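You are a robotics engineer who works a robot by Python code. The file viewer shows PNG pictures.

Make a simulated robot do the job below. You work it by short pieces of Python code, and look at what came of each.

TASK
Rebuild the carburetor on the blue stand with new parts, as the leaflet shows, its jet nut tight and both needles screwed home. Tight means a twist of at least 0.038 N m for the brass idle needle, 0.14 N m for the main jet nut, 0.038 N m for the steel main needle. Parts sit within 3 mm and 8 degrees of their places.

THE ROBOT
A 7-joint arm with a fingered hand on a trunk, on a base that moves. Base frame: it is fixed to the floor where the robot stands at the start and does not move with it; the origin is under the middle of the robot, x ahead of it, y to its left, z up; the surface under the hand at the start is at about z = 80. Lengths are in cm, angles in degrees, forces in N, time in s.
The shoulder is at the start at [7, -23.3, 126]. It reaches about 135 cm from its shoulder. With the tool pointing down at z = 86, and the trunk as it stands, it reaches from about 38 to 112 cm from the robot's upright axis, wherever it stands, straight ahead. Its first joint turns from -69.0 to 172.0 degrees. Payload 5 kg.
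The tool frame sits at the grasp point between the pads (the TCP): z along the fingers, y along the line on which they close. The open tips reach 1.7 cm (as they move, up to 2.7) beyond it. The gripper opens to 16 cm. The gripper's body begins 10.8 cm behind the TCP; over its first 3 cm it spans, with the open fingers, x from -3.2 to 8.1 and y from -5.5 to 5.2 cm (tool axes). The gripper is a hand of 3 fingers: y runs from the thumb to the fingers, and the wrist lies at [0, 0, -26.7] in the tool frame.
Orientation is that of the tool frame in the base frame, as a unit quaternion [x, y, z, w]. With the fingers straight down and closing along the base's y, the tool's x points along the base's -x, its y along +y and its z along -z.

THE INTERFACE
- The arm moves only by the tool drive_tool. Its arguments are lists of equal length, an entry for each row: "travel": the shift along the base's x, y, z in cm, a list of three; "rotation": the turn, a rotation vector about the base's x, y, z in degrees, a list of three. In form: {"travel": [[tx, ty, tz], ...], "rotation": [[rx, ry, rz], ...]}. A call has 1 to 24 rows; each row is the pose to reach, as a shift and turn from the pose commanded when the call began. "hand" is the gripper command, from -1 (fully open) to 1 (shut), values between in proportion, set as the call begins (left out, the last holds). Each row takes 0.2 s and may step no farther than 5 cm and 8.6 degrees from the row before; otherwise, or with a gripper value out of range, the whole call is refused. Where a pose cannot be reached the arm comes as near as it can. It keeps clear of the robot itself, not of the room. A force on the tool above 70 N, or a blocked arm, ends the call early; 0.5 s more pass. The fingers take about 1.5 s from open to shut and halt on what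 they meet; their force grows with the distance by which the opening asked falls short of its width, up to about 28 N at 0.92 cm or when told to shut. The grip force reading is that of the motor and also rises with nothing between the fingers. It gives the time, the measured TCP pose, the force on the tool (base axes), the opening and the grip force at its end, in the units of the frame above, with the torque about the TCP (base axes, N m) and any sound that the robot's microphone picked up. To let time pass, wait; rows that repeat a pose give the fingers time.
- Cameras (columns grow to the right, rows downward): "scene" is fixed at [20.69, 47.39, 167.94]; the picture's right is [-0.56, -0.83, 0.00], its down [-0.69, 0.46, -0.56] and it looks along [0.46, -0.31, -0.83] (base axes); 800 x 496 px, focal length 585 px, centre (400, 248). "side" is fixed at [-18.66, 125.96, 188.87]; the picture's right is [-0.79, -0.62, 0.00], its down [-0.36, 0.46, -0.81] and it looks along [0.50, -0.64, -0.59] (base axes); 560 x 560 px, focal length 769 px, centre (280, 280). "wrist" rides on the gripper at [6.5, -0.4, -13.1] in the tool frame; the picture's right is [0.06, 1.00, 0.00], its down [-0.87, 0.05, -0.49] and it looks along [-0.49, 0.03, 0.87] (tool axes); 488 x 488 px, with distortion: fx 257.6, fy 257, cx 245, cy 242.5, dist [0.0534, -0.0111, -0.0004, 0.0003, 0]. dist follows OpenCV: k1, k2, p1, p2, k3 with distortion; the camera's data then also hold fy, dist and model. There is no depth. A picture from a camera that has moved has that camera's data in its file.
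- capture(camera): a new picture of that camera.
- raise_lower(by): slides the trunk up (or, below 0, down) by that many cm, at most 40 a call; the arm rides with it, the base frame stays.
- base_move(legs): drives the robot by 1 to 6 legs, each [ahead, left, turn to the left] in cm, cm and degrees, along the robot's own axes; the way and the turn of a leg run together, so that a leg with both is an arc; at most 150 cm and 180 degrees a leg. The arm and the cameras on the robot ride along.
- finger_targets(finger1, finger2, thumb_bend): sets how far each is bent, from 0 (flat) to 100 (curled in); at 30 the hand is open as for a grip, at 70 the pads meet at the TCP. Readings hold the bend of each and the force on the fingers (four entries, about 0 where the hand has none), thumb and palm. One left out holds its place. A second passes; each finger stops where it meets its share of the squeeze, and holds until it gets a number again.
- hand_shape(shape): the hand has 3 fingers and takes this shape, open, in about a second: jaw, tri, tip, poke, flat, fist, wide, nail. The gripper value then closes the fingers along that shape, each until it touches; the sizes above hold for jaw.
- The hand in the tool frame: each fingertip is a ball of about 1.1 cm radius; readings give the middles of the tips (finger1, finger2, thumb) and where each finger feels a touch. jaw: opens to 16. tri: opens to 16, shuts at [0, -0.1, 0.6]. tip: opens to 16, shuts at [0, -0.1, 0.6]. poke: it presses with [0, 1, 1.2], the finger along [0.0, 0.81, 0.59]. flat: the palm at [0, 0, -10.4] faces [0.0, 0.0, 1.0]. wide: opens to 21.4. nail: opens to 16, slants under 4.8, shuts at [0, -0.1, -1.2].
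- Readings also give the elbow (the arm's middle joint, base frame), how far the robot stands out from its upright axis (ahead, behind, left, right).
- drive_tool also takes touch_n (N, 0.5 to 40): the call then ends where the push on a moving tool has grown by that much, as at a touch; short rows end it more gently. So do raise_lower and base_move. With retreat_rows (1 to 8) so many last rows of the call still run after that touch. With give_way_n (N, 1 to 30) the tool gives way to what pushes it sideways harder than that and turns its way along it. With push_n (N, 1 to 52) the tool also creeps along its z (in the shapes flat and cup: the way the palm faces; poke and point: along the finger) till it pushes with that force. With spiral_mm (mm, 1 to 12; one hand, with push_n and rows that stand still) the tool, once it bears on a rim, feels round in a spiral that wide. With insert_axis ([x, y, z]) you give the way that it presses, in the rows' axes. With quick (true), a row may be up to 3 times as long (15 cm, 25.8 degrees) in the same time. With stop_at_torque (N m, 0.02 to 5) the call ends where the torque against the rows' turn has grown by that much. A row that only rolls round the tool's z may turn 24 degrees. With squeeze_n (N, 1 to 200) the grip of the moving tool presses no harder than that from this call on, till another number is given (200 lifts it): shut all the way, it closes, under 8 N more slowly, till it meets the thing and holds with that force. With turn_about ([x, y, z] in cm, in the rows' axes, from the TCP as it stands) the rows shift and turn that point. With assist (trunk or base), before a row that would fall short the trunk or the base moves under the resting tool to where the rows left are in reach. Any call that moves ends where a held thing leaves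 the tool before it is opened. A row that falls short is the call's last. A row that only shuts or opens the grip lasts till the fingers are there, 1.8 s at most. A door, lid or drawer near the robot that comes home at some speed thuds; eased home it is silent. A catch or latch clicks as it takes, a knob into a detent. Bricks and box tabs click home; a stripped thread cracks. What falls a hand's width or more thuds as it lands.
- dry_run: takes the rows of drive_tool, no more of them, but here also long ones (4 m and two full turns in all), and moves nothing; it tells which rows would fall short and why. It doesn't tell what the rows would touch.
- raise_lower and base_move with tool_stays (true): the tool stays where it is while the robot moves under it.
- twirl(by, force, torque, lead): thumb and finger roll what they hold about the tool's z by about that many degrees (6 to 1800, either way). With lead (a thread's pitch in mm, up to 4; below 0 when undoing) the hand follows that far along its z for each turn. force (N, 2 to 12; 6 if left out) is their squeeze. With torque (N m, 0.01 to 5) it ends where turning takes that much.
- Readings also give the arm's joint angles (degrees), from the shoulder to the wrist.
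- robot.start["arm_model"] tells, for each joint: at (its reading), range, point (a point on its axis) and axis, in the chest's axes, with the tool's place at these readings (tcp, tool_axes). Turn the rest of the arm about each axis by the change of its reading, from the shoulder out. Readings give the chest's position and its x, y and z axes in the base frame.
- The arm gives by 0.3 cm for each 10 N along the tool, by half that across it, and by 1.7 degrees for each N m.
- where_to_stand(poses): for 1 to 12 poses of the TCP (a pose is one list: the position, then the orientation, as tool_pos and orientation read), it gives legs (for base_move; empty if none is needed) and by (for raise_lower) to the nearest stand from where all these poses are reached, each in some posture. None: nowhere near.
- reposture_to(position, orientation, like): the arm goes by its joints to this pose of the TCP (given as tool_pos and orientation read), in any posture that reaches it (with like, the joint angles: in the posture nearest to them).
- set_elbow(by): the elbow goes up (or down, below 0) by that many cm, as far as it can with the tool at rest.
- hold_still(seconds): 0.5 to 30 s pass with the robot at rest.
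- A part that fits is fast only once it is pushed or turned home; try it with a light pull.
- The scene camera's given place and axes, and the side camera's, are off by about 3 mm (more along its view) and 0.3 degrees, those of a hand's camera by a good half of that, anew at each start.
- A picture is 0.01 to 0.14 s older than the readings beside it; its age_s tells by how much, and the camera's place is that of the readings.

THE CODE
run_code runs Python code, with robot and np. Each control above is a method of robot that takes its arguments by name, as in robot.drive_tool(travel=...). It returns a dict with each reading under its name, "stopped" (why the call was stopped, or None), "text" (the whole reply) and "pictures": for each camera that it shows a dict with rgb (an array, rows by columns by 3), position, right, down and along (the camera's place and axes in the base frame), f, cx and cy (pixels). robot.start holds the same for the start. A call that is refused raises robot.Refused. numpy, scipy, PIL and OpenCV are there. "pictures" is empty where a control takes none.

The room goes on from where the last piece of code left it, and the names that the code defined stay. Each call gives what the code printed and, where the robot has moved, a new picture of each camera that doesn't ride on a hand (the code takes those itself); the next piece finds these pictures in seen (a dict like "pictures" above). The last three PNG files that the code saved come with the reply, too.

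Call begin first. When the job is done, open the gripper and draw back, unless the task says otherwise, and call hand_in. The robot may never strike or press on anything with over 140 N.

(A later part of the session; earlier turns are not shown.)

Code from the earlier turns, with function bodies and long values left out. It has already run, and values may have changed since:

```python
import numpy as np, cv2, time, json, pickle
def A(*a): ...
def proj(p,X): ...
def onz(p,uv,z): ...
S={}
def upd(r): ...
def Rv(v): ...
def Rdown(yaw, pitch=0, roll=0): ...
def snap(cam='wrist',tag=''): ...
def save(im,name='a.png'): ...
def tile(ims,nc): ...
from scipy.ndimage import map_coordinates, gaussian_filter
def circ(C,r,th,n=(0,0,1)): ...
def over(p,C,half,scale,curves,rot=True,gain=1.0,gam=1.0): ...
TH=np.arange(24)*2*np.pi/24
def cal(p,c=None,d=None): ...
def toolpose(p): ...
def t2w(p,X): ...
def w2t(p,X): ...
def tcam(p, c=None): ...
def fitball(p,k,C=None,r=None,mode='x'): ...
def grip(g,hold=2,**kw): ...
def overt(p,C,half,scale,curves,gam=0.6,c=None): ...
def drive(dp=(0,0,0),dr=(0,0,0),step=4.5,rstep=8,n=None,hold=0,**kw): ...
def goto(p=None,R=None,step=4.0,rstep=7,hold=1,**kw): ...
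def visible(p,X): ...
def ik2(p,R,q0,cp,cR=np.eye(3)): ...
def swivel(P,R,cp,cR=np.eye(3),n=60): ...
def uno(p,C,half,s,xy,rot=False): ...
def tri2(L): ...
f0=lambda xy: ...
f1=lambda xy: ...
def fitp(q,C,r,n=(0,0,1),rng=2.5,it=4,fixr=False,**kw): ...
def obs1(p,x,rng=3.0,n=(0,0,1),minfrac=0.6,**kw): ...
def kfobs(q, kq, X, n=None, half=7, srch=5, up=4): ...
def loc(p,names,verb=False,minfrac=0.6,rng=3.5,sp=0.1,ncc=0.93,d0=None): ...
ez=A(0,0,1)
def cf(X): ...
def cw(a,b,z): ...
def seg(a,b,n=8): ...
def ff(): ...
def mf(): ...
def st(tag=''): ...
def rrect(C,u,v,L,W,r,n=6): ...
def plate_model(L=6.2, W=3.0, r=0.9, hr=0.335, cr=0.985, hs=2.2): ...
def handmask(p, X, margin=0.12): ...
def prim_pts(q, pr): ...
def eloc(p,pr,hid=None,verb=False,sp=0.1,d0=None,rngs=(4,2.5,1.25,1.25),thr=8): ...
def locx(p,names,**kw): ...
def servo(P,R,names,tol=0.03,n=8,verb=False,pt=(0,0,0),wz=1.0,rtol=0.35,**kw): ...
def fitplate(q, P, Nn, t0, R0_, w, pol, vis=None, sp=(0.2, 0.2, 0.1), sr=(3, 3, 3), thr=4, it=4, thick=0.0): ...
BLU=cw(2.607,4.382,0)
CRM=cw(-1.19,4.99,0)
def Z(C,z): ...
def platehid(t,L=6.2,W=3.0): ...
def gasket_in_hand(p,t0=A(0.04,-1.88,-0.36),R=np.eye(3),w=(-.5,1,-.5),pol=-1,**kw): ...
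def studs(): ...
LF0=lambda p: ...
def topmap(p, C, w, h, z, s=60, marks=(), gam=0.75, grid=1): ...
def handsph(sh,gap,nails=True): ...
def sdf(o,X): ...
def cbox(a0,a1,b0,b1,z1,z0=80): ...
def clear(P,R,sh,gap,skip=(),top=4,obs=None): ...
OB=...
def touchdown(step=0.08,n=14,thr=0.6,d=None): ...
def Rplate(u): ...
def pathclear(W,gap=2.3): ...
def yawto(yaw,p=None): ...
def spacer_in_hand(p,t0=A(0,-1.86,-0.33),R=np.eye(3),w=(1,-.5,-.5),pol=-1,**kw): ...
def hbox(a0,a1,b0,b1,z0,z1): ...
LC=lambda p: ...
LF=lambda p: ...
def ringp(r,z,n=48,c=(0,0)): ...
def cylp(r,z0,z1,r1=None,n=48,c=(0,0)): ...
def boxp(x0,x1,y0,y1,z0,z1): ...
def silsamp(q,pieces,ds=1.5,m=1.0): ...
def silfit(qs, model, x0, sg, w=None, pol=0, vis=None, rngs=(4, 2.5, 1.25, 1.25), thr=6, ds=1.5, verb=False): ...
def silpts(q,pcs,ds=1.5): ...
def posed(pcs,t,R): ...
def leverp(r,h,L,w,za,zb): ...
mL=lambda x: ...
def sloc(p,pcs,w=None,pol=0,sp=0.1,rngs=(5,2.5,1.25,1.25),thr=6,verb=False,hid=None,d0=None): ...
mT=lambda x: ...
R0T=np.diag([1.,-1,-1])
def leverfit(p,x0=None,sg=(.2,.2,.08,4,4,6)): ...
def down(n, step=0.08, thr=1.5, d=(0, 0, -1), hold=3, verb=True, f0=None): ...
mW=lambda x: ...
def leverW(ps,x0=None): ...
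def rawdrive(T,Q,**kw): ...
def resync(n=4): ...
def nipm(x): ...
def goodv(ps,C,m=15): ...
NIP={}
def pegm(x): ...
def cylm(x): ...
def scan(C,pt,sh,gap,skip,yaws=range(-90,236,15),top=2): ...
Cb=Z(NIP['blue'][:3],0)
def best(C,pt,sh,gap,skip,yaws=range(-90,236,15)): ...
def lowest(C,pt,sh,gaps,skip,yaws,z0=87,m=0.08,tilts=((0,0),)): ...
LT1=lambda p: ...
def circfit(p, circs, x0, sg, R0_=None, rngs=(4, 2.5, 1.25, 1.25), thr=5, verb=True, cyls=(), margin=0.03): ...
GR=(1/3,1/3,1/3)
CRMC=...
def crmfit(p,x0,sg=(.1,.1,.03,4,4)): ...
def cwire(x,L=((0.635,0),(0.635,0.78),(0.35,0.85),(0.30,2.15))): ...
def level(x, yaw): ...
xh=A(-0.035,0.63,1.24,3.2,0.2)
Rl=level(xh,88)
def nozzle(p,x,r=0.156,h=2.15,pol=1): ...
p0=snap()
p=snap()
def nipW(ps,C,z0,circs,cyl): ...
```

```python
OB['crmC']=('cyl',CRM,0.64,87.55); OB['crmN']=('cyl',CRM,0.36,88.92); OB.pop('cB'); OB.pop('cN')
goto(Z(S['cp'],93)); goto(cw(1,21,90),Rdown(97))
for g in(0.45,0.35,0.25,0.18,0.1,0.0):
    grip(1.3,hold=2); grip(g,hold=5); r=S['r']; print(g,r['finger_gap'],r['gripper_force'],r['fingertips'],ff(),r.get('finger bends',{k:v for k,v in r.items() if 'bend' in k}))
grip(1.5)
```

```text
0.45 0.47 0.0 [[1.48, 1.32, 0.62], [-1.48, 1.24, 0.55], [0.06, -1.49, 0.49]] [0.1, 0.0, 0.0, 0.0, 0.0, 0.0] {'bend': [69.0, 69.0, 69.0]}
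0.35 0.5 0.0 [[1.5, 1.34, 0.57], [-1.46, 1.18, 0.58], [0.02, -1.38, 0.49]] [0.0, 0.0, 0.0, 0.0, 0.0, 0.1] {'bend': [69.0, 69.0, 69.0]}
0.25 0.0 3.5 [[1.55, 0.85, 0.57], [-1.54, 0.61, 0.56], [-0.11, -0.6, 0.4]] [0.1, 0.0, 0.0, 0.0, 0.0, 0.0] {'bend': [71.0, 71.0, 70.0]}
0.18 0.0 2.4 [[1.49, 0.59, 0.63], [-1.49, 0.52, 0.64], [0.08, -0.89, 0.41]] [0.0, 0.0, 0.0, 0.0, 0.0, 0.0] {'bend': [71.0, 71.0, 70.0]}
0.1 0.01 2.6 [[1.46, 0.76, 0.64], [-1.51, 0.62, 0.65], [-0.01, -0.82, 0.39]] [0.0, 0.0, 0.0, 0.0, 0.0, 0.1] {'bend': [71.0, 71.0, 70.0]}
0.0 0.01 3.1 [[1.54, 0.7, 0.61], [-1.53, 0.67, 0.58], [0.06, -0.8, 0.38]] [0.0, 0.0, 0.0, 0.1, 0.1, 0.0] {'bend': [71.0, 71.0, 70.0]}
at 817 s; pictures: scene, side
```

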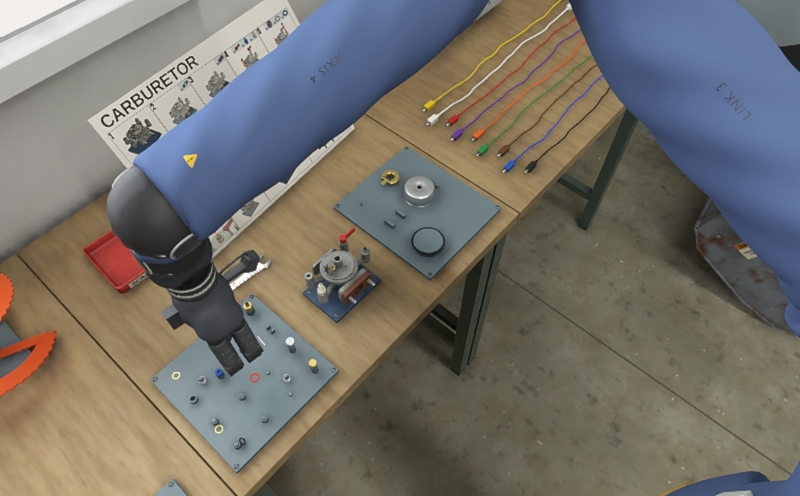

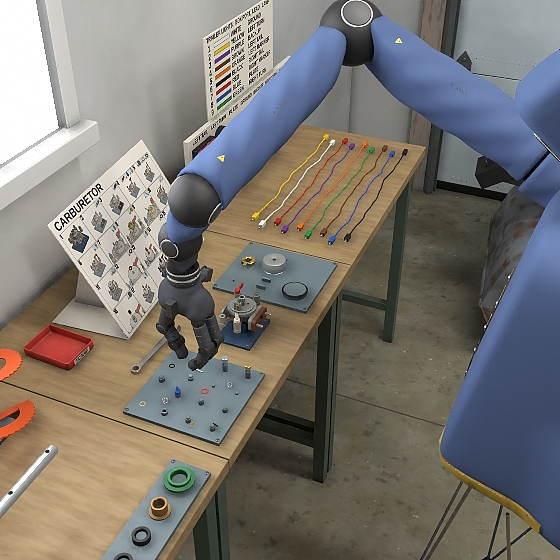

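```python
def ft(a=None,b=None,c=None):
    kw={k:float(v) for k,v in(('finger1',a),('finger2',b),('thumb_bend',c)) if v is not None}; return upd(robot.finger_targets(**kw))
for t in[(67,67,67),(69,69,69),(69.5,69.5,69.5),(70,70,70),(70.5,70.5,70),(71,71,69),(72,72,68),(67,67,67)]:
    r=ft(*t); p=snap(); print(t,r['finger_gap'],r['gripper_force'],r['fingertips'],r['bend'],[fitball(p,k)[0][1:].round(2) for k in(0,2)])
print(r['text'])
```

```text
(67, 67, 67) 2.36 0.1 [[1.47, 1.72, 0.63], [-1.46, 1.66, 0.7], [0.02, -1.79, 0.52]] [67.0, 67.0, 67.0] [array([1.71, 0.66]), array([-1.85,  0.49])]
(69, 69, 69) 1.73 0.1 [[1.52, 1.42, 0.59], [-1.51, 1.29, 0.58], [0.0, -1.43, 0.54]] [68.0, 69.0, 69.0] [array([1.46, 0.66]), array([-1.41,  0.48])]
(69.5, 69.5, 69.5) 1.61 0.0 [[1.46, 1.27, 0.59], [-1.53, 1.26, 0.55], [0.0, -1.43, 0.54]] [69.0, 69.0, 69.0] [array([1.3 , 0.65]), array([-1.41,  0.49])]
(70, 70, 70) 1.31 0.1 [[1.48, 1.14, 0.58], [-1.48, 1.06, 0.55], [0.03, -1.16, 0.51]] [70.0, 70.0, 70.0] [array([1.15, 0.65]), array([-1.23,  0.48])]
(70.5, 70.5, 70) 1.28 0.1 [[1.48, 1.14, 0.58], [-1.48, 1.06, 0.55], [0.03, -1.16, 0.51]] [70.0, 70.0, 70.0] [array([1.1 , 0.65]), array([-1.23,  0.48])]
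(71, 71, 69) 1.23 0.0 [[1.43, 0.83, 0.48], [-1.58, 0.86, 0.53], [0.09, -1.48, 0.51]] [71.0, 71.0, 69.0] [array([0.85, 0.54]), array([-1.42,  0.48])]
(72, 72, 68) 1.18 0.0 [[1.51, 0.66, 0.28], [-1.51, 0.72, 0.39], [0.03, -1.59, 0.49]] [72.0, 72.0, 68.0] [array([0.63, 0.38]), array([-1.61,  0.49])]
(67, 67, 67) 1.94 0.0 [[1.46, 1.29, 0.54], [-1.51, 1.27, 0.61], [-0.05, -1.84, 0.48]] [69.0, 69.0, 67.0] [array([1.28, 0.62]), array([-1.8,  0.5])]
time: 824.7
tool_pos: [64.29, 47.96, 89.96]
orientation: [0.75, -0.661, 0.005, -0.001]
wrist_force: [1.3, -0.2, -0.1]
mean force: [-0.02, -0.03, -0.18]
torque: [0.02, -0.01, -0.01]
finger_gap: 1.94
gripper_force: 0.0
shape: fingers
bend: [69.0, 69.0, 67.0]
finger forces: [0.1, 0.0, 0.1, 0.0, 0.1, 0.1]
fingertips: [[1.46, 1.29, 0.54], [-1.51, 1.27, 0.61], [-0.05, -1.84, 0.48]]
joint angles: [116.8, -5.2, -116.2, 96.9, -58.8, 22.6, 4.6]
elbow: [55.2, 9.79, 144.52]
trunk travel left (down, up): [-59.9, 34.1]
robot x, y, heading: [-1.97, 24.87, -0.3]
stands out: [73.4, 28.0, 28.7, 30.9]
chest position: [-1.11, 24.75, 120.87]
chest axes: [[1.0, -0.0076, -0.0047], [0.0076, 1.0, 0.0007], [0.0047, -0.0007, 1.0]]
at 825 s; pictures: scene, side
```

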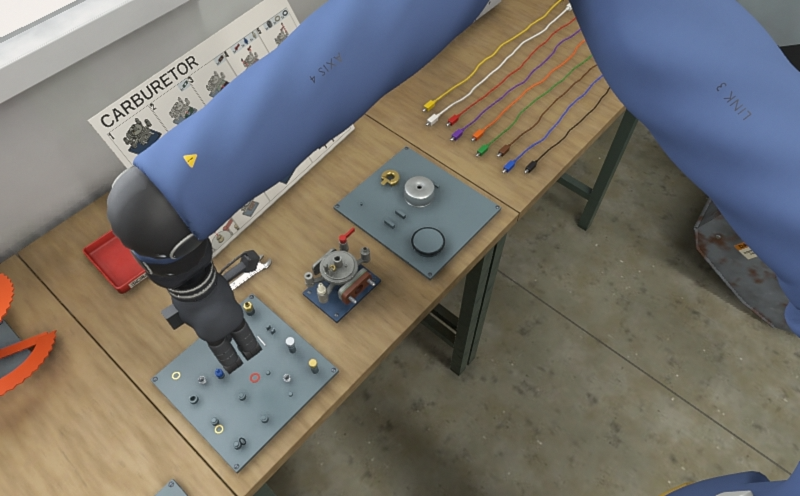

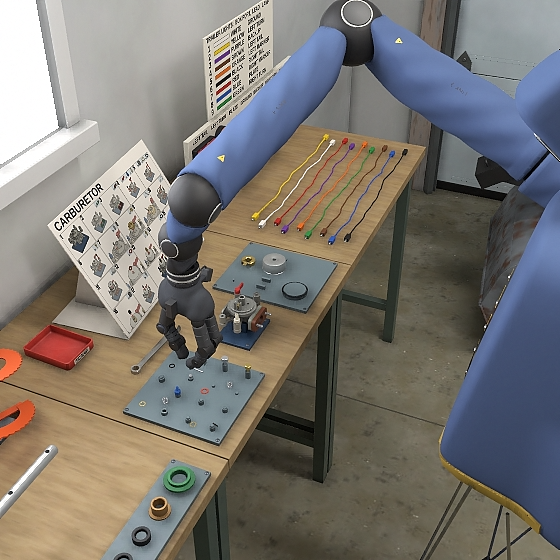

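```python
grip(1.5); print(S['r'].get('shape'),S['r']['fingertips'])
Rg=Rdown(97); pt=A(0,0.58,0.62); NW=nipm(NIP['blue'])
TR1=['t1s0','t1s1','t1s2','t1s3','red_i','red_o','w1_o','w2_o','o1_i','o1_o']
LB=lambda p:sloc(p,NW,hid=None)
goto(Z(Cb,86.3)-Rg@pt,Rg)
p=servo(Z(Cb,85.3),Rg,lambda p:loc(p,TR1,minfrac=0.7),pt=pt,tol=0.04,wz=0.5); d1=p['d'].copy(); sloc(p,NW,verb=True); print(d1)
drive((0,0,-2.7),step=0.7,hold=1); st()
p=snap(); loc(p,TR1,minfrac=0.7,verb=True); sloc(p,NW,verb=True,d0=p['d'])
p=servo(Z(Cb,82.29),Rg,lambda p:loc(p,TR1,minfrac=0.7),pt=pt,tol=0.035,verb=True); st(); pa=p
BW=(-0.7,0,0.7)
BLUC=[(0.10,1.78,'all',dict(w=GR,pol=1,rng=2.0)),(0.59,0.66,'far',dict(w=BW,pol=-1,thr=4)),(0.59,0.0,'near',dict(w=BW,pol=-1,thr=4))]
def blufit(p,x0,sg=(.1,.1,.03,4,4)): return circfit(p,BLUC,x0,sg,cyls=[(0.59,0.1,0.6,dict(w=BW,pol=-1,thr=4)),(0.255,1.35,1.55,dict(w=BW,pol=-1,thr=4))])
x0=np.r_[w2t(p,Z(Cb,81.72)),0,0]; print(x0); xa,ia=blufit(p,x0)
save(tile([over(p,Z(Cb,82.5),55,5.5,[silpts(cal(p),NW,3)],gam=0.7),overt(p,A(0,0.5,0.3),40,7.5,[ia['X']],gam=0.7)],2))
```

```text
tip [[1.55, 1.82, 0.69], [-1.44, 1.73, 0.76], [-0.05, -1.94, 0.43]]
servo end [0.003 0.002 0.021] [ 0.111  0.223 -0.208] it 3 n 5
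sloc [ 0.114 -0.033  0.011 -0.007 -0.017 -0.004] n 36 inl 30 med 0.16
[ 0.12  -0.03  -0.062  0.01  -0.014 -0.051]
 z 83.25 gap 1.34 gf 0.1 ff [0.0, 0.0, 0.0, 0.1, 0.1, 0.0] F [0.9, -0.1, -0.4] T [0.0, 0.04, 0.0] tips [[1.55, 1.82, 0.69], [-1.44, 1.73, 0.76], [-0.05, -1.94, 0.43]]  
loc [ 0.031  0.065 -0.035 -0.01  -0.006 -0.012] sd [0.017 0.011 0.007] t1s0:0.07 red_i:0.06 red_o:0.02 w1_o:0.14 o1_i:0.08 o1_o:0.05
sloc [ 0.021  0.048 -0.     0.005 -0.004 -0.001] n 37 inl 30 med 0.13
 servo [-0.127 -0.06  -0.234] [ 0.125  0.241 -0.168] 6
 servo [ 0.098  0.031 -0.017] [ 0.16   0.215 -0.169] 6
 servo [-0.004  0.046 -0.011] [-0.221 -0.241  0.354] 6
 servo [-0.023 -0.009  0.023] [ 0.055  0.259 -0.159] 6
servo end [-0.023 -0.009  0.023] [ 0.055  0.259 -0.159] it 3 n 6
 z 83.02 gap 1.34 gf 0.1 ff [0.0, 0.0, 0.0, 0.1, 0.1, 0.1] F [1.0, 0.8, 0.3] T [0.02, 0.0, -0.01] tips [[1.55, 1.82, 0.69], [-1.44, 1.73, 0.76], [-0.05, -1.94, 0.43]]  
[0.005 0.606 1.166 0.    0.   ]
circfit [-0.006  0.598  1.184 -0.74  -0.867] sd [0.014 0.008 0.028 0.41  0.443] n 44 inl 30
at 831 s; pictures: scene, side, a.png
```

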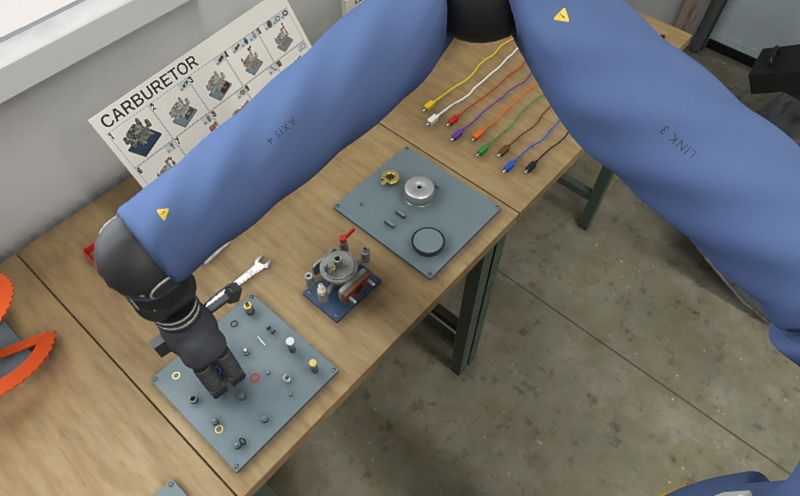

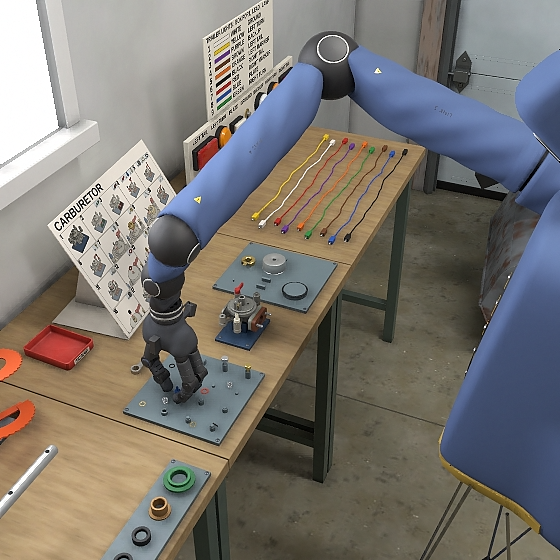

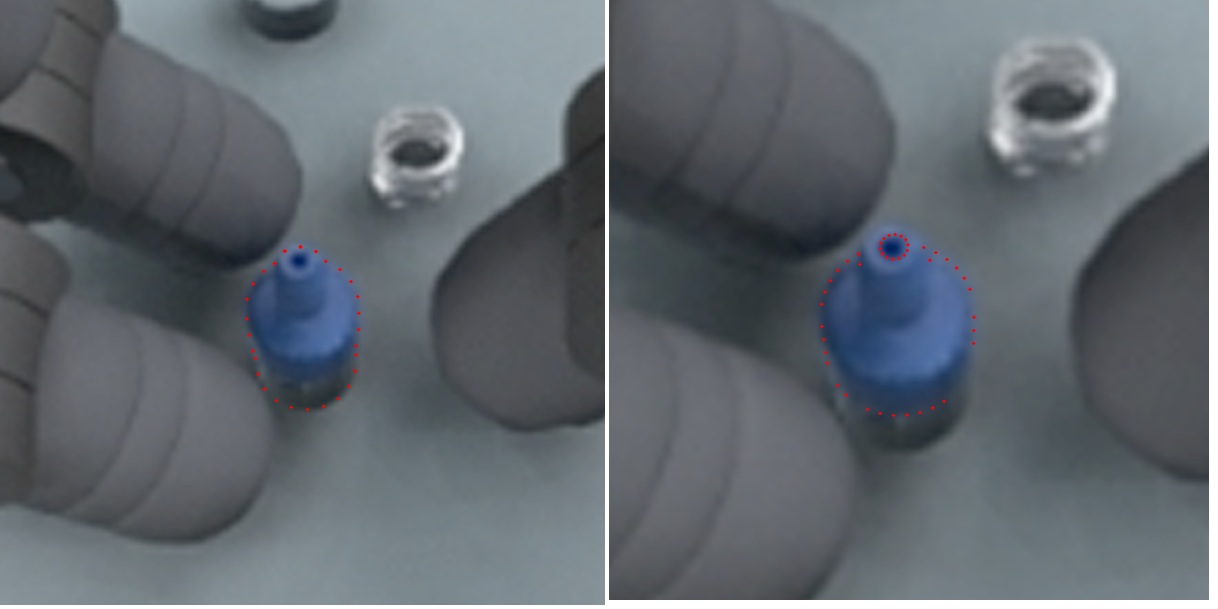

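```python
ft(69.3,69.3,69.3); st('69.3'); ft(70.2,70.2,70.1); st('70.2'); p1=snap(); x1,i1=blufit(p1,xa)
ft(70.9,70.9,70.6); st('70.9'); p2=snap(); x2,i2=blufit(p2,xa)
save(tile([overt(p,A(0,0.5,0.3),40,7.5,[i['X']],gam=0.7) for p,i in((p1,i1),(p2,i2))],2))
```

```text
69.3 z 83.02 gap 1.76 gf 0.0 ff [0.0, 0.0, 0.0, 0.1, 0.0, 0.1] F [-0.02, -0.09, 0.09] T [0.03, -0.01, 0.01] tips [[1.57, 1.49, 0.73], [-1.5, 1.49, 0.57], [0.02, -1.39, 0.56]]  
70.2 z 83.02 gap 1.32 gf 0.5 ff [0.0, 0.1, 0.0, 0.1, 0.1, 0.0] F [0.27, -0.27, 0.01] T [-0.02, 0.0, -0.04] tips [[1.51, 1.12, 0.69], [-1.55, 1.09, 0.6], [-0.1, -1.21, 0.44]]  
circfit [-0.066  0.585  1.184 -0.229 -1.623] sd [0.02  0.01  0.029 0.474 0.609] n 30 inl 18
70.9 z 83.02 gap 1.32 gf 0.5 ff [0.0, 0.2, 0.1, 0.0, 0.2, 0.0] F [0.09, 0.1, -0.1] T [-0.01, 0.01, 0.02] tips [[1.51, 1.12, 0.69], [-1.55, 1.09, 0.6], [-0.1, -1.21, 0.44]]  
circfit [-0.038  0.557  1.189 -0.602 -1.192] sd [0.018 0.009 0.029 0.515 0.505] n 33 inl 20
at 835 s; pictures: scene, side, a.png
```

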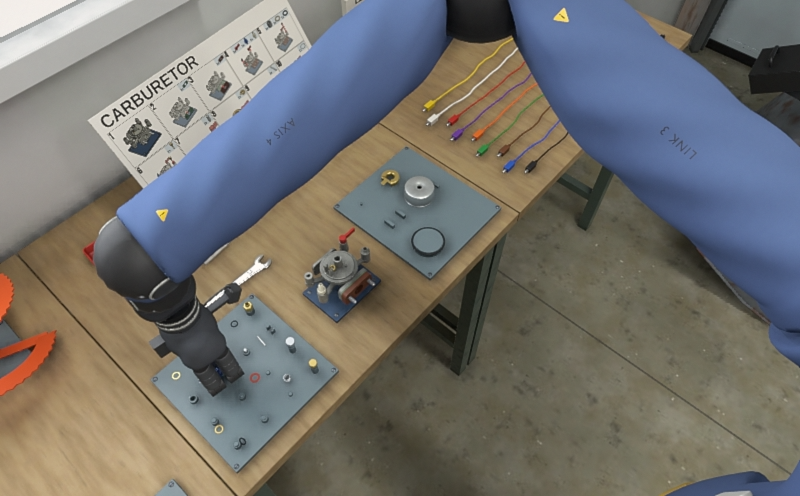

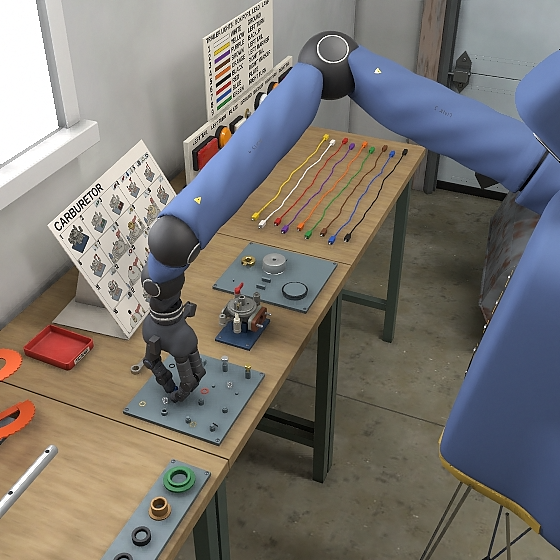

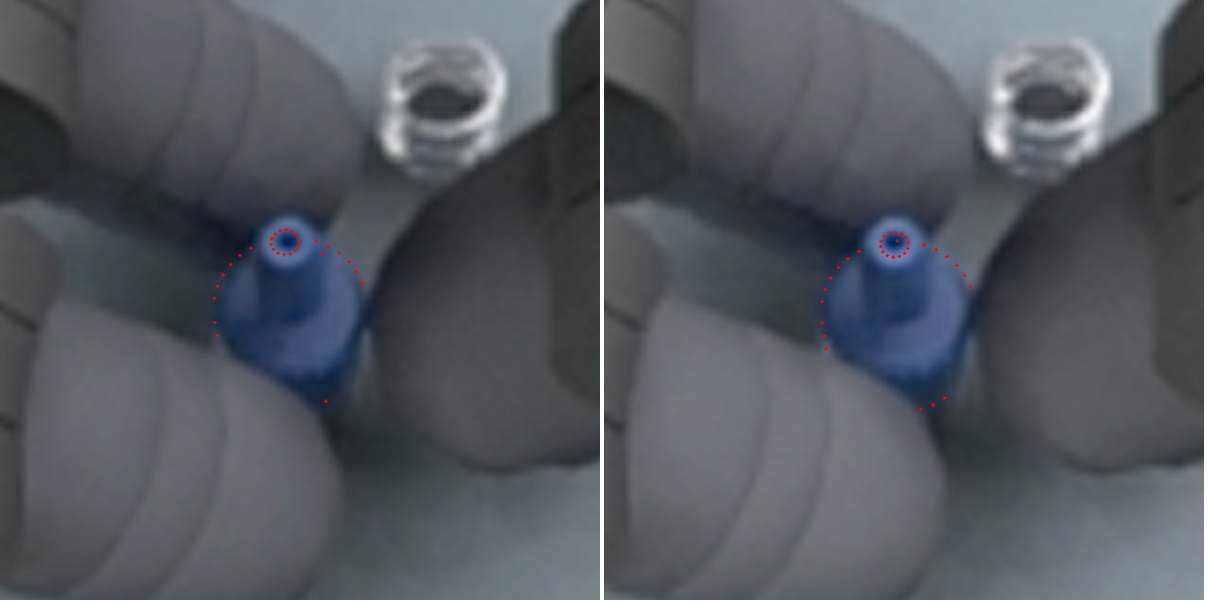

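```python
for t in[(71.5,71.5,71.2),(72,72,71.6),(72.5,72.5,72)]:
    ft(*t); st(str(t))
    if min(ff()[0],ff()[1],ff()[4])>0.55: break
p2=snap(); x2,i2=blufit(p2,xa)
save(tile([overt(p,A(0,0.5,0.3),40,7.5,[i['X']],gam=0.7) for p,i in((p1,i1),(p2,i2))],2))
```

```text
(71.5, 71.5, 71.2) z 83.02 gap 0.81 gf 0.5 ff [0.7, 0.5, 0.0, 0.1, 0.4, 0.0] F [0.12, -0.13, -0.16] T [0.0, 0.01, -0.02] tips [[1.54, 0.78, 0.4], [-1.5, 0.89, 0.52], [-0.03, -0.86, 0.29]]  {'touch': [[0.58, 0.78, 0.43], [-0.57, 0.76, 0.42], [-0.03, 0.17, 0.56]]}
(72, 72, 71.6) z 83.02 gap 0.81 gf 0.5 ff [0.6, 0.6, 0.0, 0.1, 0.2, 0.1] F [0.0, -0.11, 0.32] T [-0.01, 0.02, -0.02] tips [[1.54, 0.65, 0.38], [-1.57, 0.71, 0.41], [0.04, -0.98, 0.45]]  {'touch': [[0.51, 0.81, 0.36], [-0.65, 0.66, 0.44], None]}
(72.5, 72.5, 72) z 83.02 gap 0.64 gf 0.6 ff [0.0, 0.1, 0.1, 0.0, 1.3, 0.1] F [0.45, 0.19, 0.08] T [-0.02, 0.03, 0.0] tips [[1.44, 0.71, 0.32], [-1.55, 0.72, 0.28], [-0.06, -0.87, 0.29]]  {'touch': [None, None, [0.08, 0.0, 0.63]]}
circfit [0.175 0.608 1.191 1.07  0.344] sd [0.031 0.067 0.03  2.194 1.06 ] n 8 inl 5
at 838 s; pictures: scene, side, a.png
```

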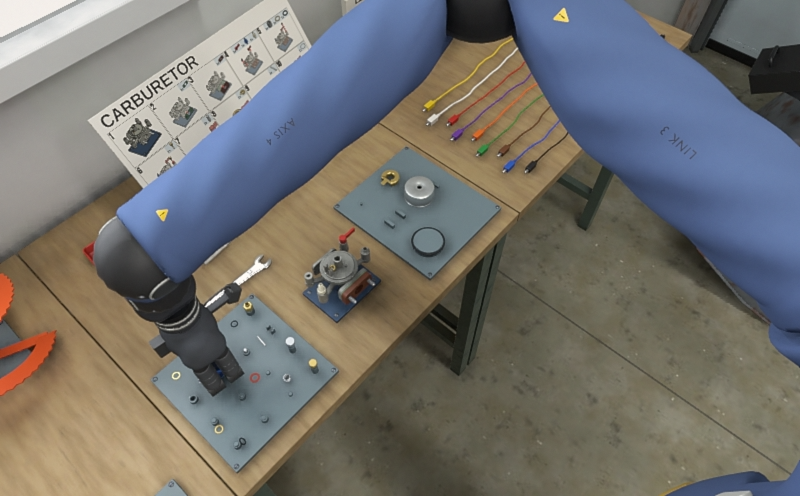

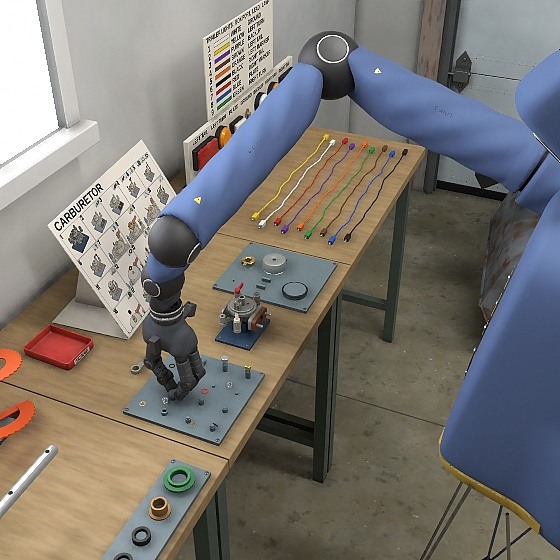

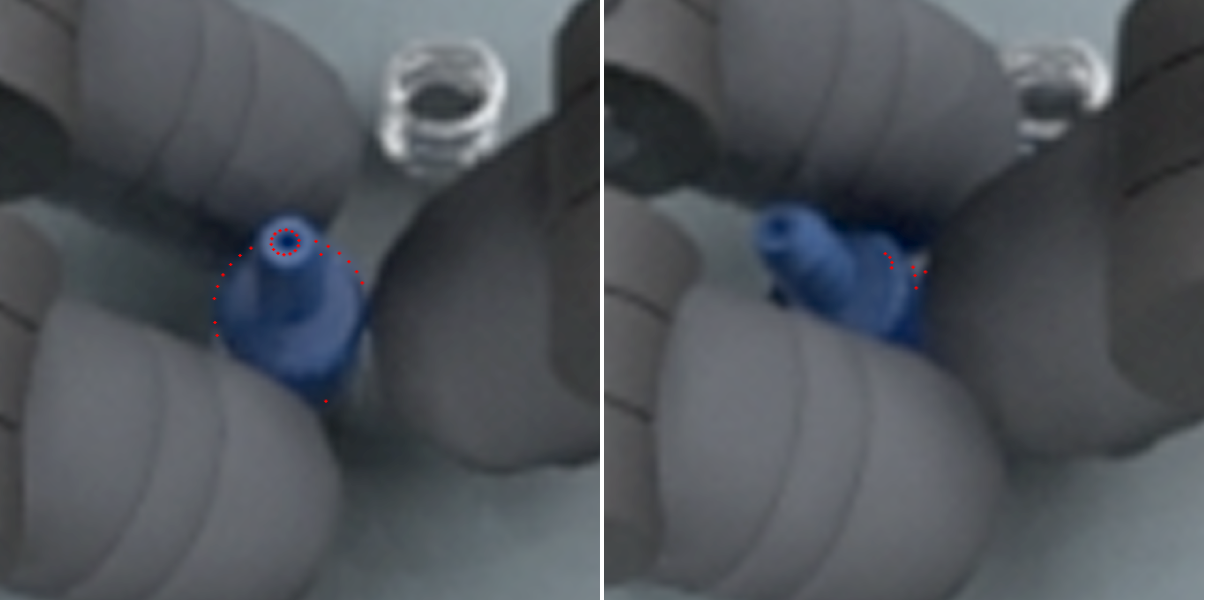

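```python
ft(None,None,69); st('th'); p1=snap(); grip(1.4,hold=4); st('open'); p2=snap(); x2,i2=blufit(p2,xa)
save(tile([overt(p,A(0,0.5,0.3),40,7.5,c,gam=0.7) for p,c in((p1,[]),(p2,[i2['X']]))],2))
```

```text
th z 83.02 gap 0.9 gf 0.2 ff [0.3, 0.3, 0.1, 0.0, 0.1, 0.0] F [-0.14, -0.01, -0.01] T [0.0, 0.01, 0.0] tips [[1.48, 0.6, 0.4], [-1.6, 0.45, 0.33], [-0.06, -1.32, 0.39]]  {'touch': [[0.61, 0.73, 0.29], [-0.6, 0.68, 0.32], None]}
open z 83.02 gap 1.39 gf 0.1 ff [0.0, 0.1, 0.0, 0.0, 0.0, 0.1] F [0.04, -0.17, -0.11] T [-0.01, 0.01, -0.02] tips [[1.52, 1.71, 0.6], [-1.48, 1.76, 0.63], [0.05, -1.93, 0.5]]  
circfit [ 0.064  0.813  1.173 -3.643  0.9  ] sd [0.015 0.01  0.029 0.519 0.587] n 33 inl 18
at 841 s; pictures: scene, side, a.png
```

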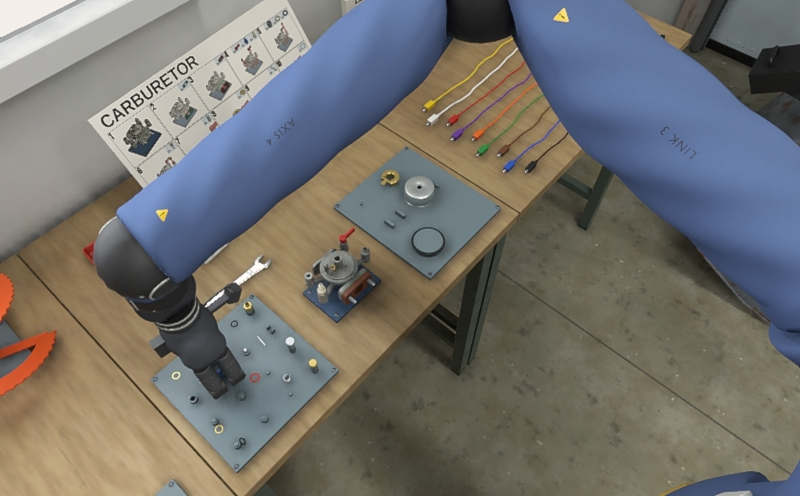

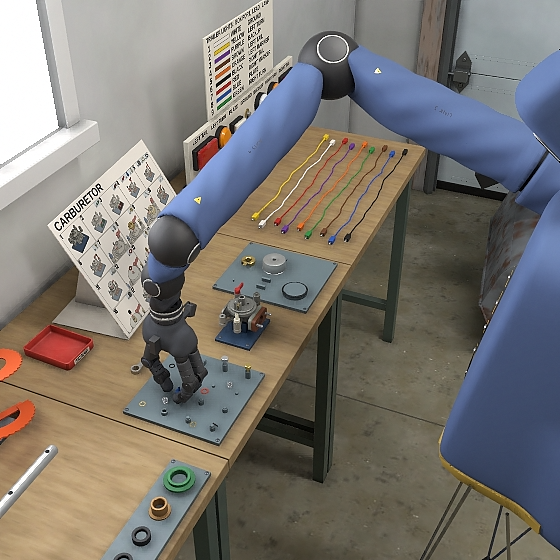

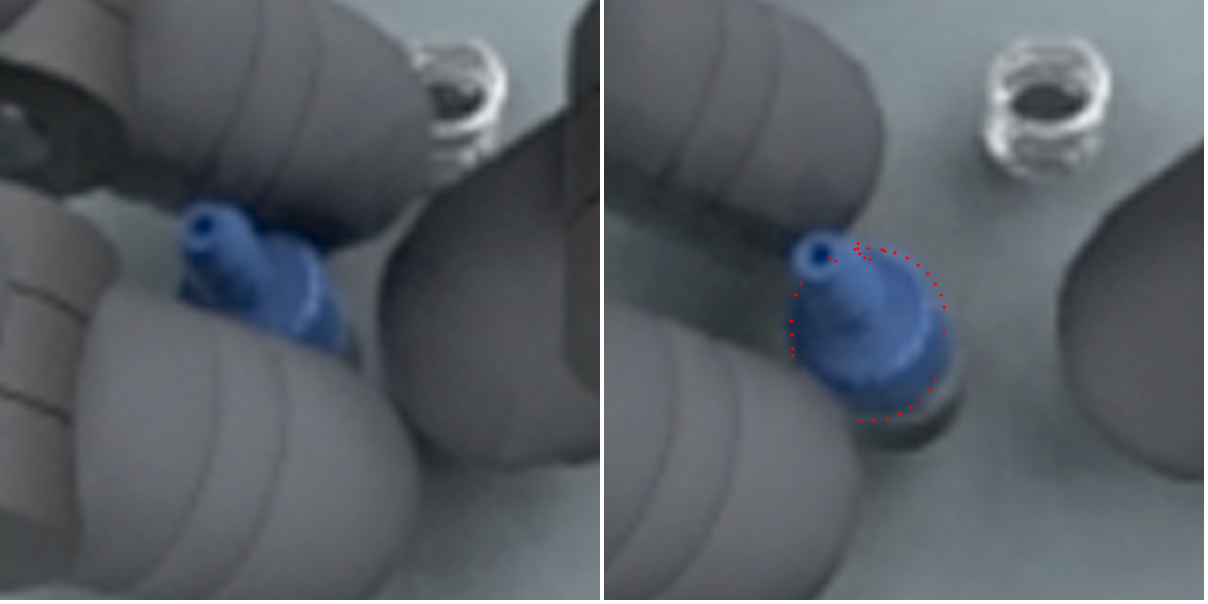

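```python
ft(68.5,68.5,66.5); ft(70.2,70.2,None); st(); p1=snap(); grip(1.6,hold=4); p2=snap(); x2,i2=blufit(p2,xa)
save(tile([overt(p,A(0,0.5,0.3),40,7.5,c,gam=0.7) for p,c in((p1,[]),(p2,[i2['X']]))],2))
```

```text
z 83.02 gap 2.0 gf 0.1 ff [0.0, 0.0, 0.0, 0.0, 0.1, 0.0] F [0.2, -0.2, 0.12] T [-0.03, 0.04, 0.0] tips [[1.44, 1.22, 0.68], [-1.53, 1.2, 0.57], [-0.01, -1.93, 0.54]]  
circfit [-0.016  0.566  1.193 -1.377 -1.162] sd [0.015 0.007 0.028 0.397 0.453] n 45 inl 27
at 845 s; pictures: scene, side, a.png
```

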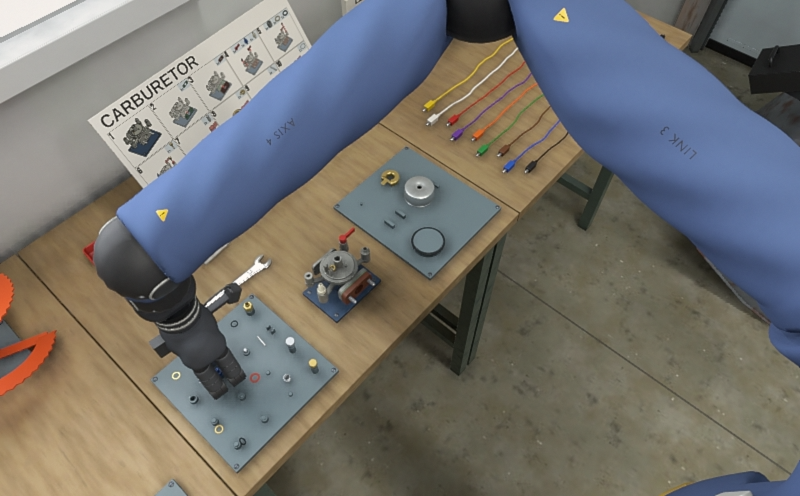

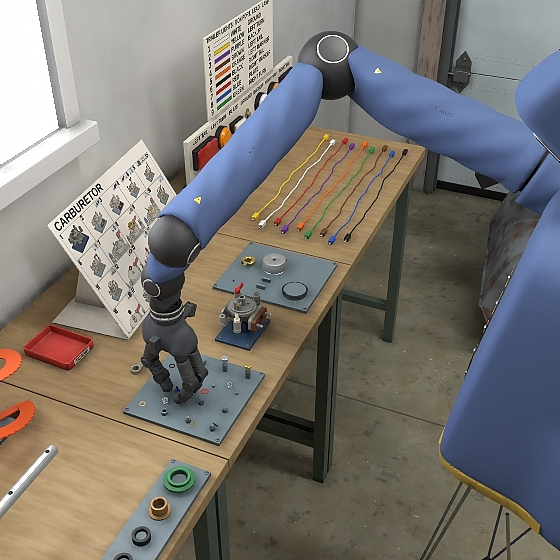

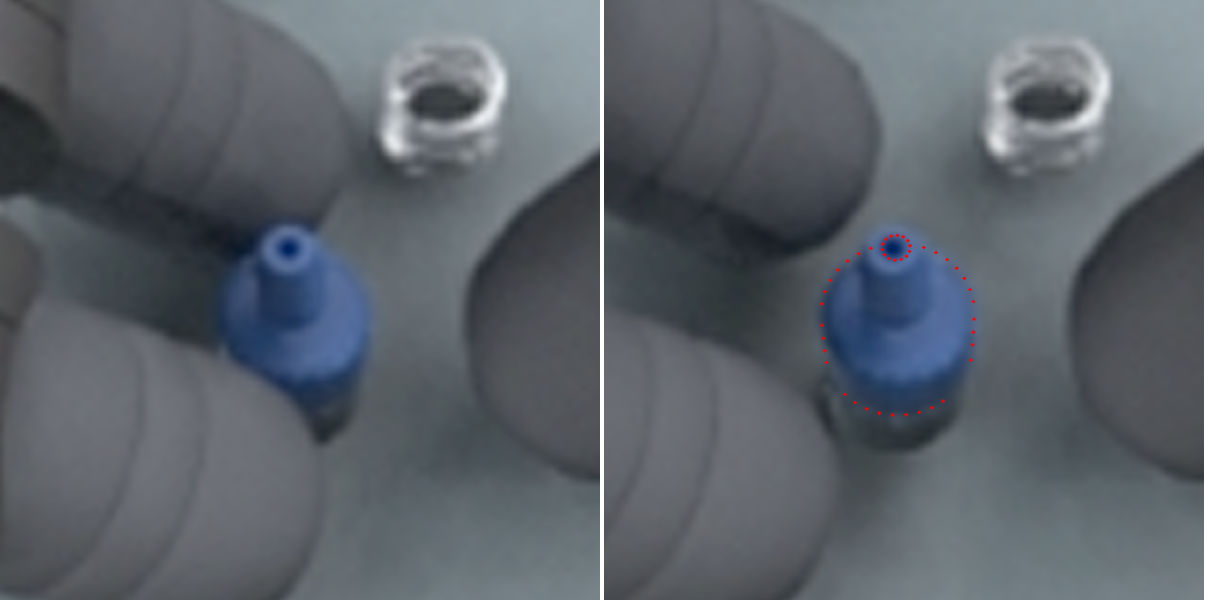

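```python
src='''
def clear(P,R,sh,gap,skip=(),top=4,obs=None):
    if np.isscalar(gap): H=handsph(sh,gap)
    else:
        H=[handsph(sh if np.isscalar(sh) else sh[k],g) for k,g in enumerate(gap)]; H=np.concatenate([h[h[:,4]==k] for k,h in enumerate(H)])
    X=H[:,:3]@R.T+A(P); res=[]
    for n,o in (obs or OB).items():
        if n in skip: continue
        d=sdf(o,X)-H[:,3]; i=d.argmin(); res.append((round(float(d[i]),2),n,int(H[i,4])))
    return sorted(res)[:top]
'''
open('lib18.py','w').write(src); exec(src)
pd_=A(0.79,0,0.6)
for g2 in(0.6,1.6,5):
    print(g2,'place',lowest(BLU,pd_,'tip',((0.55,g2,0.55),(1.3,max(g2,1.3),1.3)),(),range(-95,236,10)))
print('pick',best(Z(Cb,82.25),pd_,'tip',(1.5,1.5,1.5),('tray1','bench','bH','bB','bN'),range(60,140,5)))
```

```text
0.6 place -95:88.70crmN2 -85:88.20crmN2 -75:90.30fork2 -65:90.55fork2 -55:90.65fork2 -45:90.60fork2 -35:90.35fork2 -25:89.70fork2 -15:88.45fork2 -5:88.40rim2 5:88.00rim2 15:87.75bflange2 25:87.75bflange2 35:87.75bflange2 45:87.55pBLU0 55:87.55pBLU0 65:88.40crmN0 75:88.80crmN0 85:88.80crmN0 95:88.55crmN0 105:89.45fork0 115:90.30fork0 125:90.45fork0 135:90.40fork0 145:90.15fork0 155:89.85crmN1 165:89.60fork1 175:90.20fork1 185:90.60fork1 195:90.75fork1 205:90.95fork1 215:90.95fork1 225:90.90fork1 235:90.15fork1
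1.6 place -95:88.70crmN2 -85:88.20crmN2 -75:90.30fork2 -65:90.55fork2 -55:90.65fork2 -45:90.60fork2 -35:90.35fork2 -25:89.70fork2 -15:88.45fork2 -5:88.40rim2 5:88.00rim2 15:87.75bflange2 25:87.75bflange2 35:87.75bflange2 45:87.55pBLU0 55:87.55pBLU0 65:88.40crmN0 75:88.80crmN0 85:88.80crmN0 95:88.55crmN0 105:89.45fork0 115:90.30fork0 125:90.45fork0 135:90.40fork0 145:90.15fork0 155:89.85crmN1 165:89.75fork1 175:90.35fork1 185:90.70fork1 195:90.90fork1 205:90.95fork1 215:90.95fork1 225:90.40fork1 235:88.75deck1
5 place -95:88.70crmN2 -85:88.20crmN2 -75:90.30fork2 -65:90.55fork2 -55:90.65fork2 -45:90.60fork2 -35:90.35fork2 -25:89.70fork2 -15:88.45fork2 -5:88.40rim2 5:88.00rim2 15:87.75bflange2 25:87.75bflange2 35:87.75bflange2 45:87.55pBLU0 55:87.55pBLU0 65:88.40crmN0 75:88.80crmN0 85:88.80crmN0 95:88.55crmN0 105:89.45fork0 115:90.30fork0 125:90.45fork0 135:90.40fork0 145:90.15fork0 155:90.35fork1 165:90.95fork1 175:90.95fork1 185:90.65fork1 195:90.85tube1 205:90.85tube1 215:90.05tube1 225:88.75deck1 235:88.45rim1
pick 60:-0.28sp1 65:-0.06sp1 70:0.17sp1 75:0.40sp1 80:0.62sp1 85:0.74sp1 90:0.57sp1 95:0.40sp1 100:0.22sp1 105:0.05sp1 110:-0.12sp1 115:-0.28sp1 120:-0.42sp1 125:-0.54sp1 130:-0.63sp1 135:-0.69sp1
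at 845 s; pictures: none, as the robot has not moved
```

```python
Rg=Rdown(88)
drive((0,0,0.15),hold=0)
goto(Z(Cb,82.45)-Rg@pd_,Rg,step=0.4,rstep=3)
p=servo(Z(Cb,82.26),Rg,lambda p:loc(p,TR1,minfrac=0.7),pt=pd_,tol=0.035); st()
xa,ia=blufit(p,np.r_[w2t(p,Z(Cb,81.72)),0,0]); pa=p
ft(68.2,66,68.2); st('68.2'); p1=snap(); x1,i1=blufit(p1,xa)
ft(70,None,70); st('70'); p2=snap(); x2,i2=blufit(p2,xa)
save(tile([overt(p,A(0.7,0,0.3),40,5,[i['X']],gam=0.7) for p,i in((pa,ia),(p1,i1),(p2,i2))],3))
```

```text
servo end [-0.016  0.016 -0.059] [-0.009 -0.157  0.127] it 8 n 6
 z 82.92 gap 1.62 gf 0.1 ff [0.0, 0.1, 0.0, 0.1, 0.1, 0.1] F [-0.6, 0.3, -0.1] T [-0.01, -0.02, 0.0] tips [[1.46, 1.9, 0.62], [-1.46, 1.82, 0.61], [-0.01, -1.93, 0.54]]  
circfit [ 0.759 -0.043  1.216 -0.536 -1.132] sd [0.014 0.008 0.028 0.396 0.448] n 43 inl 30
68.2 z 82.92 gap 2.07 gf 0.0 ff [0.0, 0.0, 0.0, 0.0, 0.1, 0.1] F [-0.08, -0.01, 0.04] T [0.01, 0.02, 0.0] tips [[1.52, 1.65, 0.64], [-1.46, 1.82, 0.61], [0.02, -1.67, 0.46]]  
circfit [ 0.56   0.071  1.215 -7.875 -9.503] sd [0.012 0.006 0.029 0.358 0.476] n 37 inl 29
70 z 82.94 gap 1.65 gf 1.2 ff [1.0, 0.0, 0.0, 0.1, 1.8, 0.1] F [0.42, 0.26, 0.25] T [0.0, 0.03, -0.01] tips [[1.52, 1.65, 0.64], [-1.46, 1.82, 0.61], [-0.09, -1.23, 0.5]]  {'touch': [[1.1, 0.72, 0.74], None, [0.4, -0.29, 0.76]]}
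circfit [ 0.74   0.102  1.222 -1.24  -3.225] sd [0.014 0.007 0.029 0.429 0.435] n 28 inl 19
at 853 s; pictures: scene, side, a.png
```

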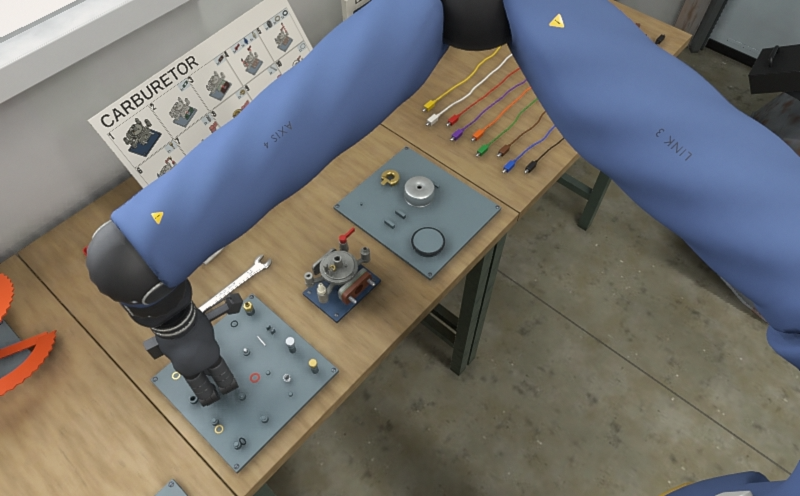

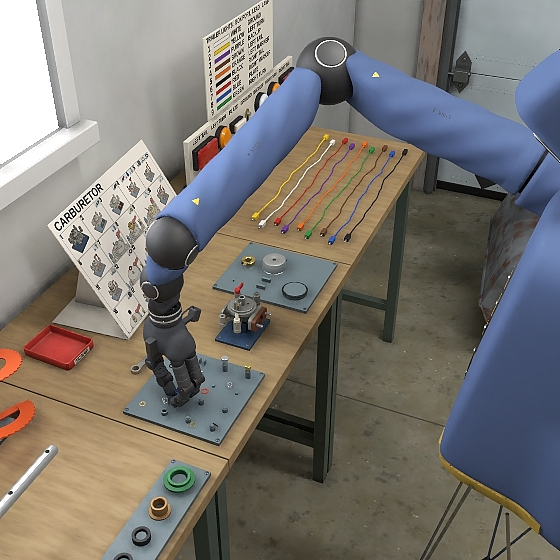

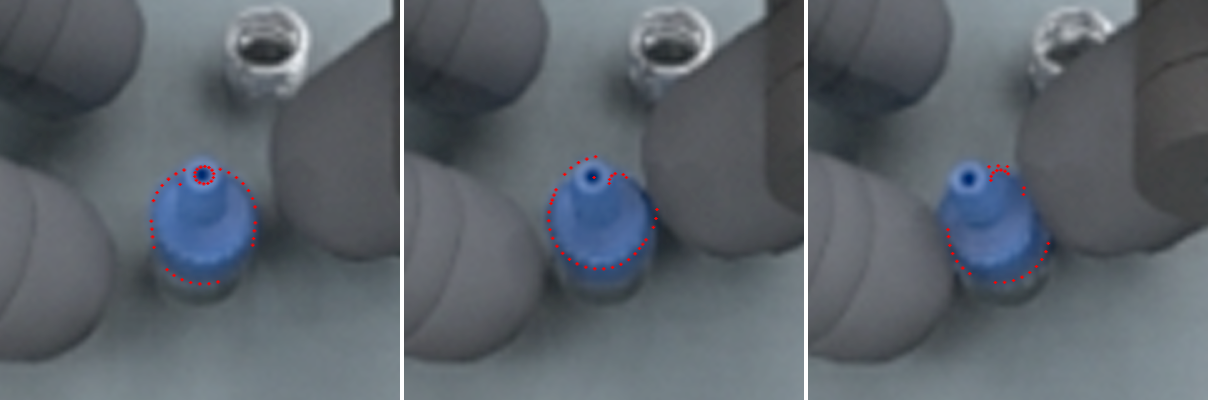

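```python
ft(None,None,68.0); st('a'); p1=snap()
ft(69.4,None,None); st('b'); p2=snap()
def nozfind(p,C,h=22):
    # the dark bore of the nozzle near the tool point C
    q=tcam(p); c=proj(q,C); im=gaussian_filter(p['flt'][...,0]+p['flt'][...,1],0.7); bl=p['flt'][...,2]-p['flt'][...,0]
    dog=gaussian_filter(im,2.2)-im; dog[gaussian_filter(bl,1.5)<25]=0
    x0,y0=int(c[0])-h//2,int(c[1])-h//2; w=dog[y0:y0+h,x0:x0+h]; j,i=np.unravel_index(w.argmax(),w.shape)
    return onz(q,A(x0+i,y0+j),C[2])
def blufit2(p,xr):
    top=nozfind(p,xr[:3]+A(0,0,-1.78),30); d=top-(xr[:3]+A(0,0,-1.78)); x0=xr.copy()
    x0[:2]+=d[:2]*0.2; x0[3]=np.degrees(d[1]*0.8/1.78); x0[4]=-np.degrees(d[0]*0.8/1.78)
    return circfit(p,BLUC,x0,(.1,.1,.03,4,4),cyls=[(0.59,0.1,0.6,dict(w=BW,pol=-1,thr=4)),(0.255,1.35,1.55,dict(w=BW,pol=-1,thr=4))],rngs=(2,1.25,1.25))
xr=A(0.77,-0.04,1.22,0,0)
x1,i1=blufit2(p1,xr); x2,i2=blufit2(p2,xr)
save(tile([overt(p,A(0.7,0,0.3),40,7,[i['X']],gam=0.7) for p,i in((p1,i1),(p2,i2))],3))
```

```text
a z 82.91 gap 1.89 gf 0.2 ff [0.2, 0.0, 0.1, 0.0, 0.2, 0.1] F [0.08, 0.18, -0.3] T [0.0, 0.0, -0.01] tips [[1.54, 1.47, 0.54], [-1.46, 1.82, 0.61], [0.02, -1.57, 0.53]]  
b z 82.92 gap 1.73 gf 1.0 ff [0.9, 0.1, 0.0, 0.0, 0.5, 0.0] F [-0.62, 0.03, 0.34] T [0.01, 0.01, 0.02] tips [[1.57, 1.27, 0.73], [-1.46, 1.82, 0.61], [0.02, -1.57, 0.53]]  {'touch': [[1.06, 0.47, 0.65], None, [0.43, -0.54, 0.5]]}
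circfit [ 0.756 -0.045  1.231  0.98  -1.078] sd [0.014 0.011 0.029 0.484 0.46 ] n 34 inl 19
circfit [ 0.75  -0.049  1.231 -1.386 -1.48 ] sd [0.013 0.011 0.029 0.446 0.439] n 34 inl 21
at 856 s; pictures: scene, side, a.png
```

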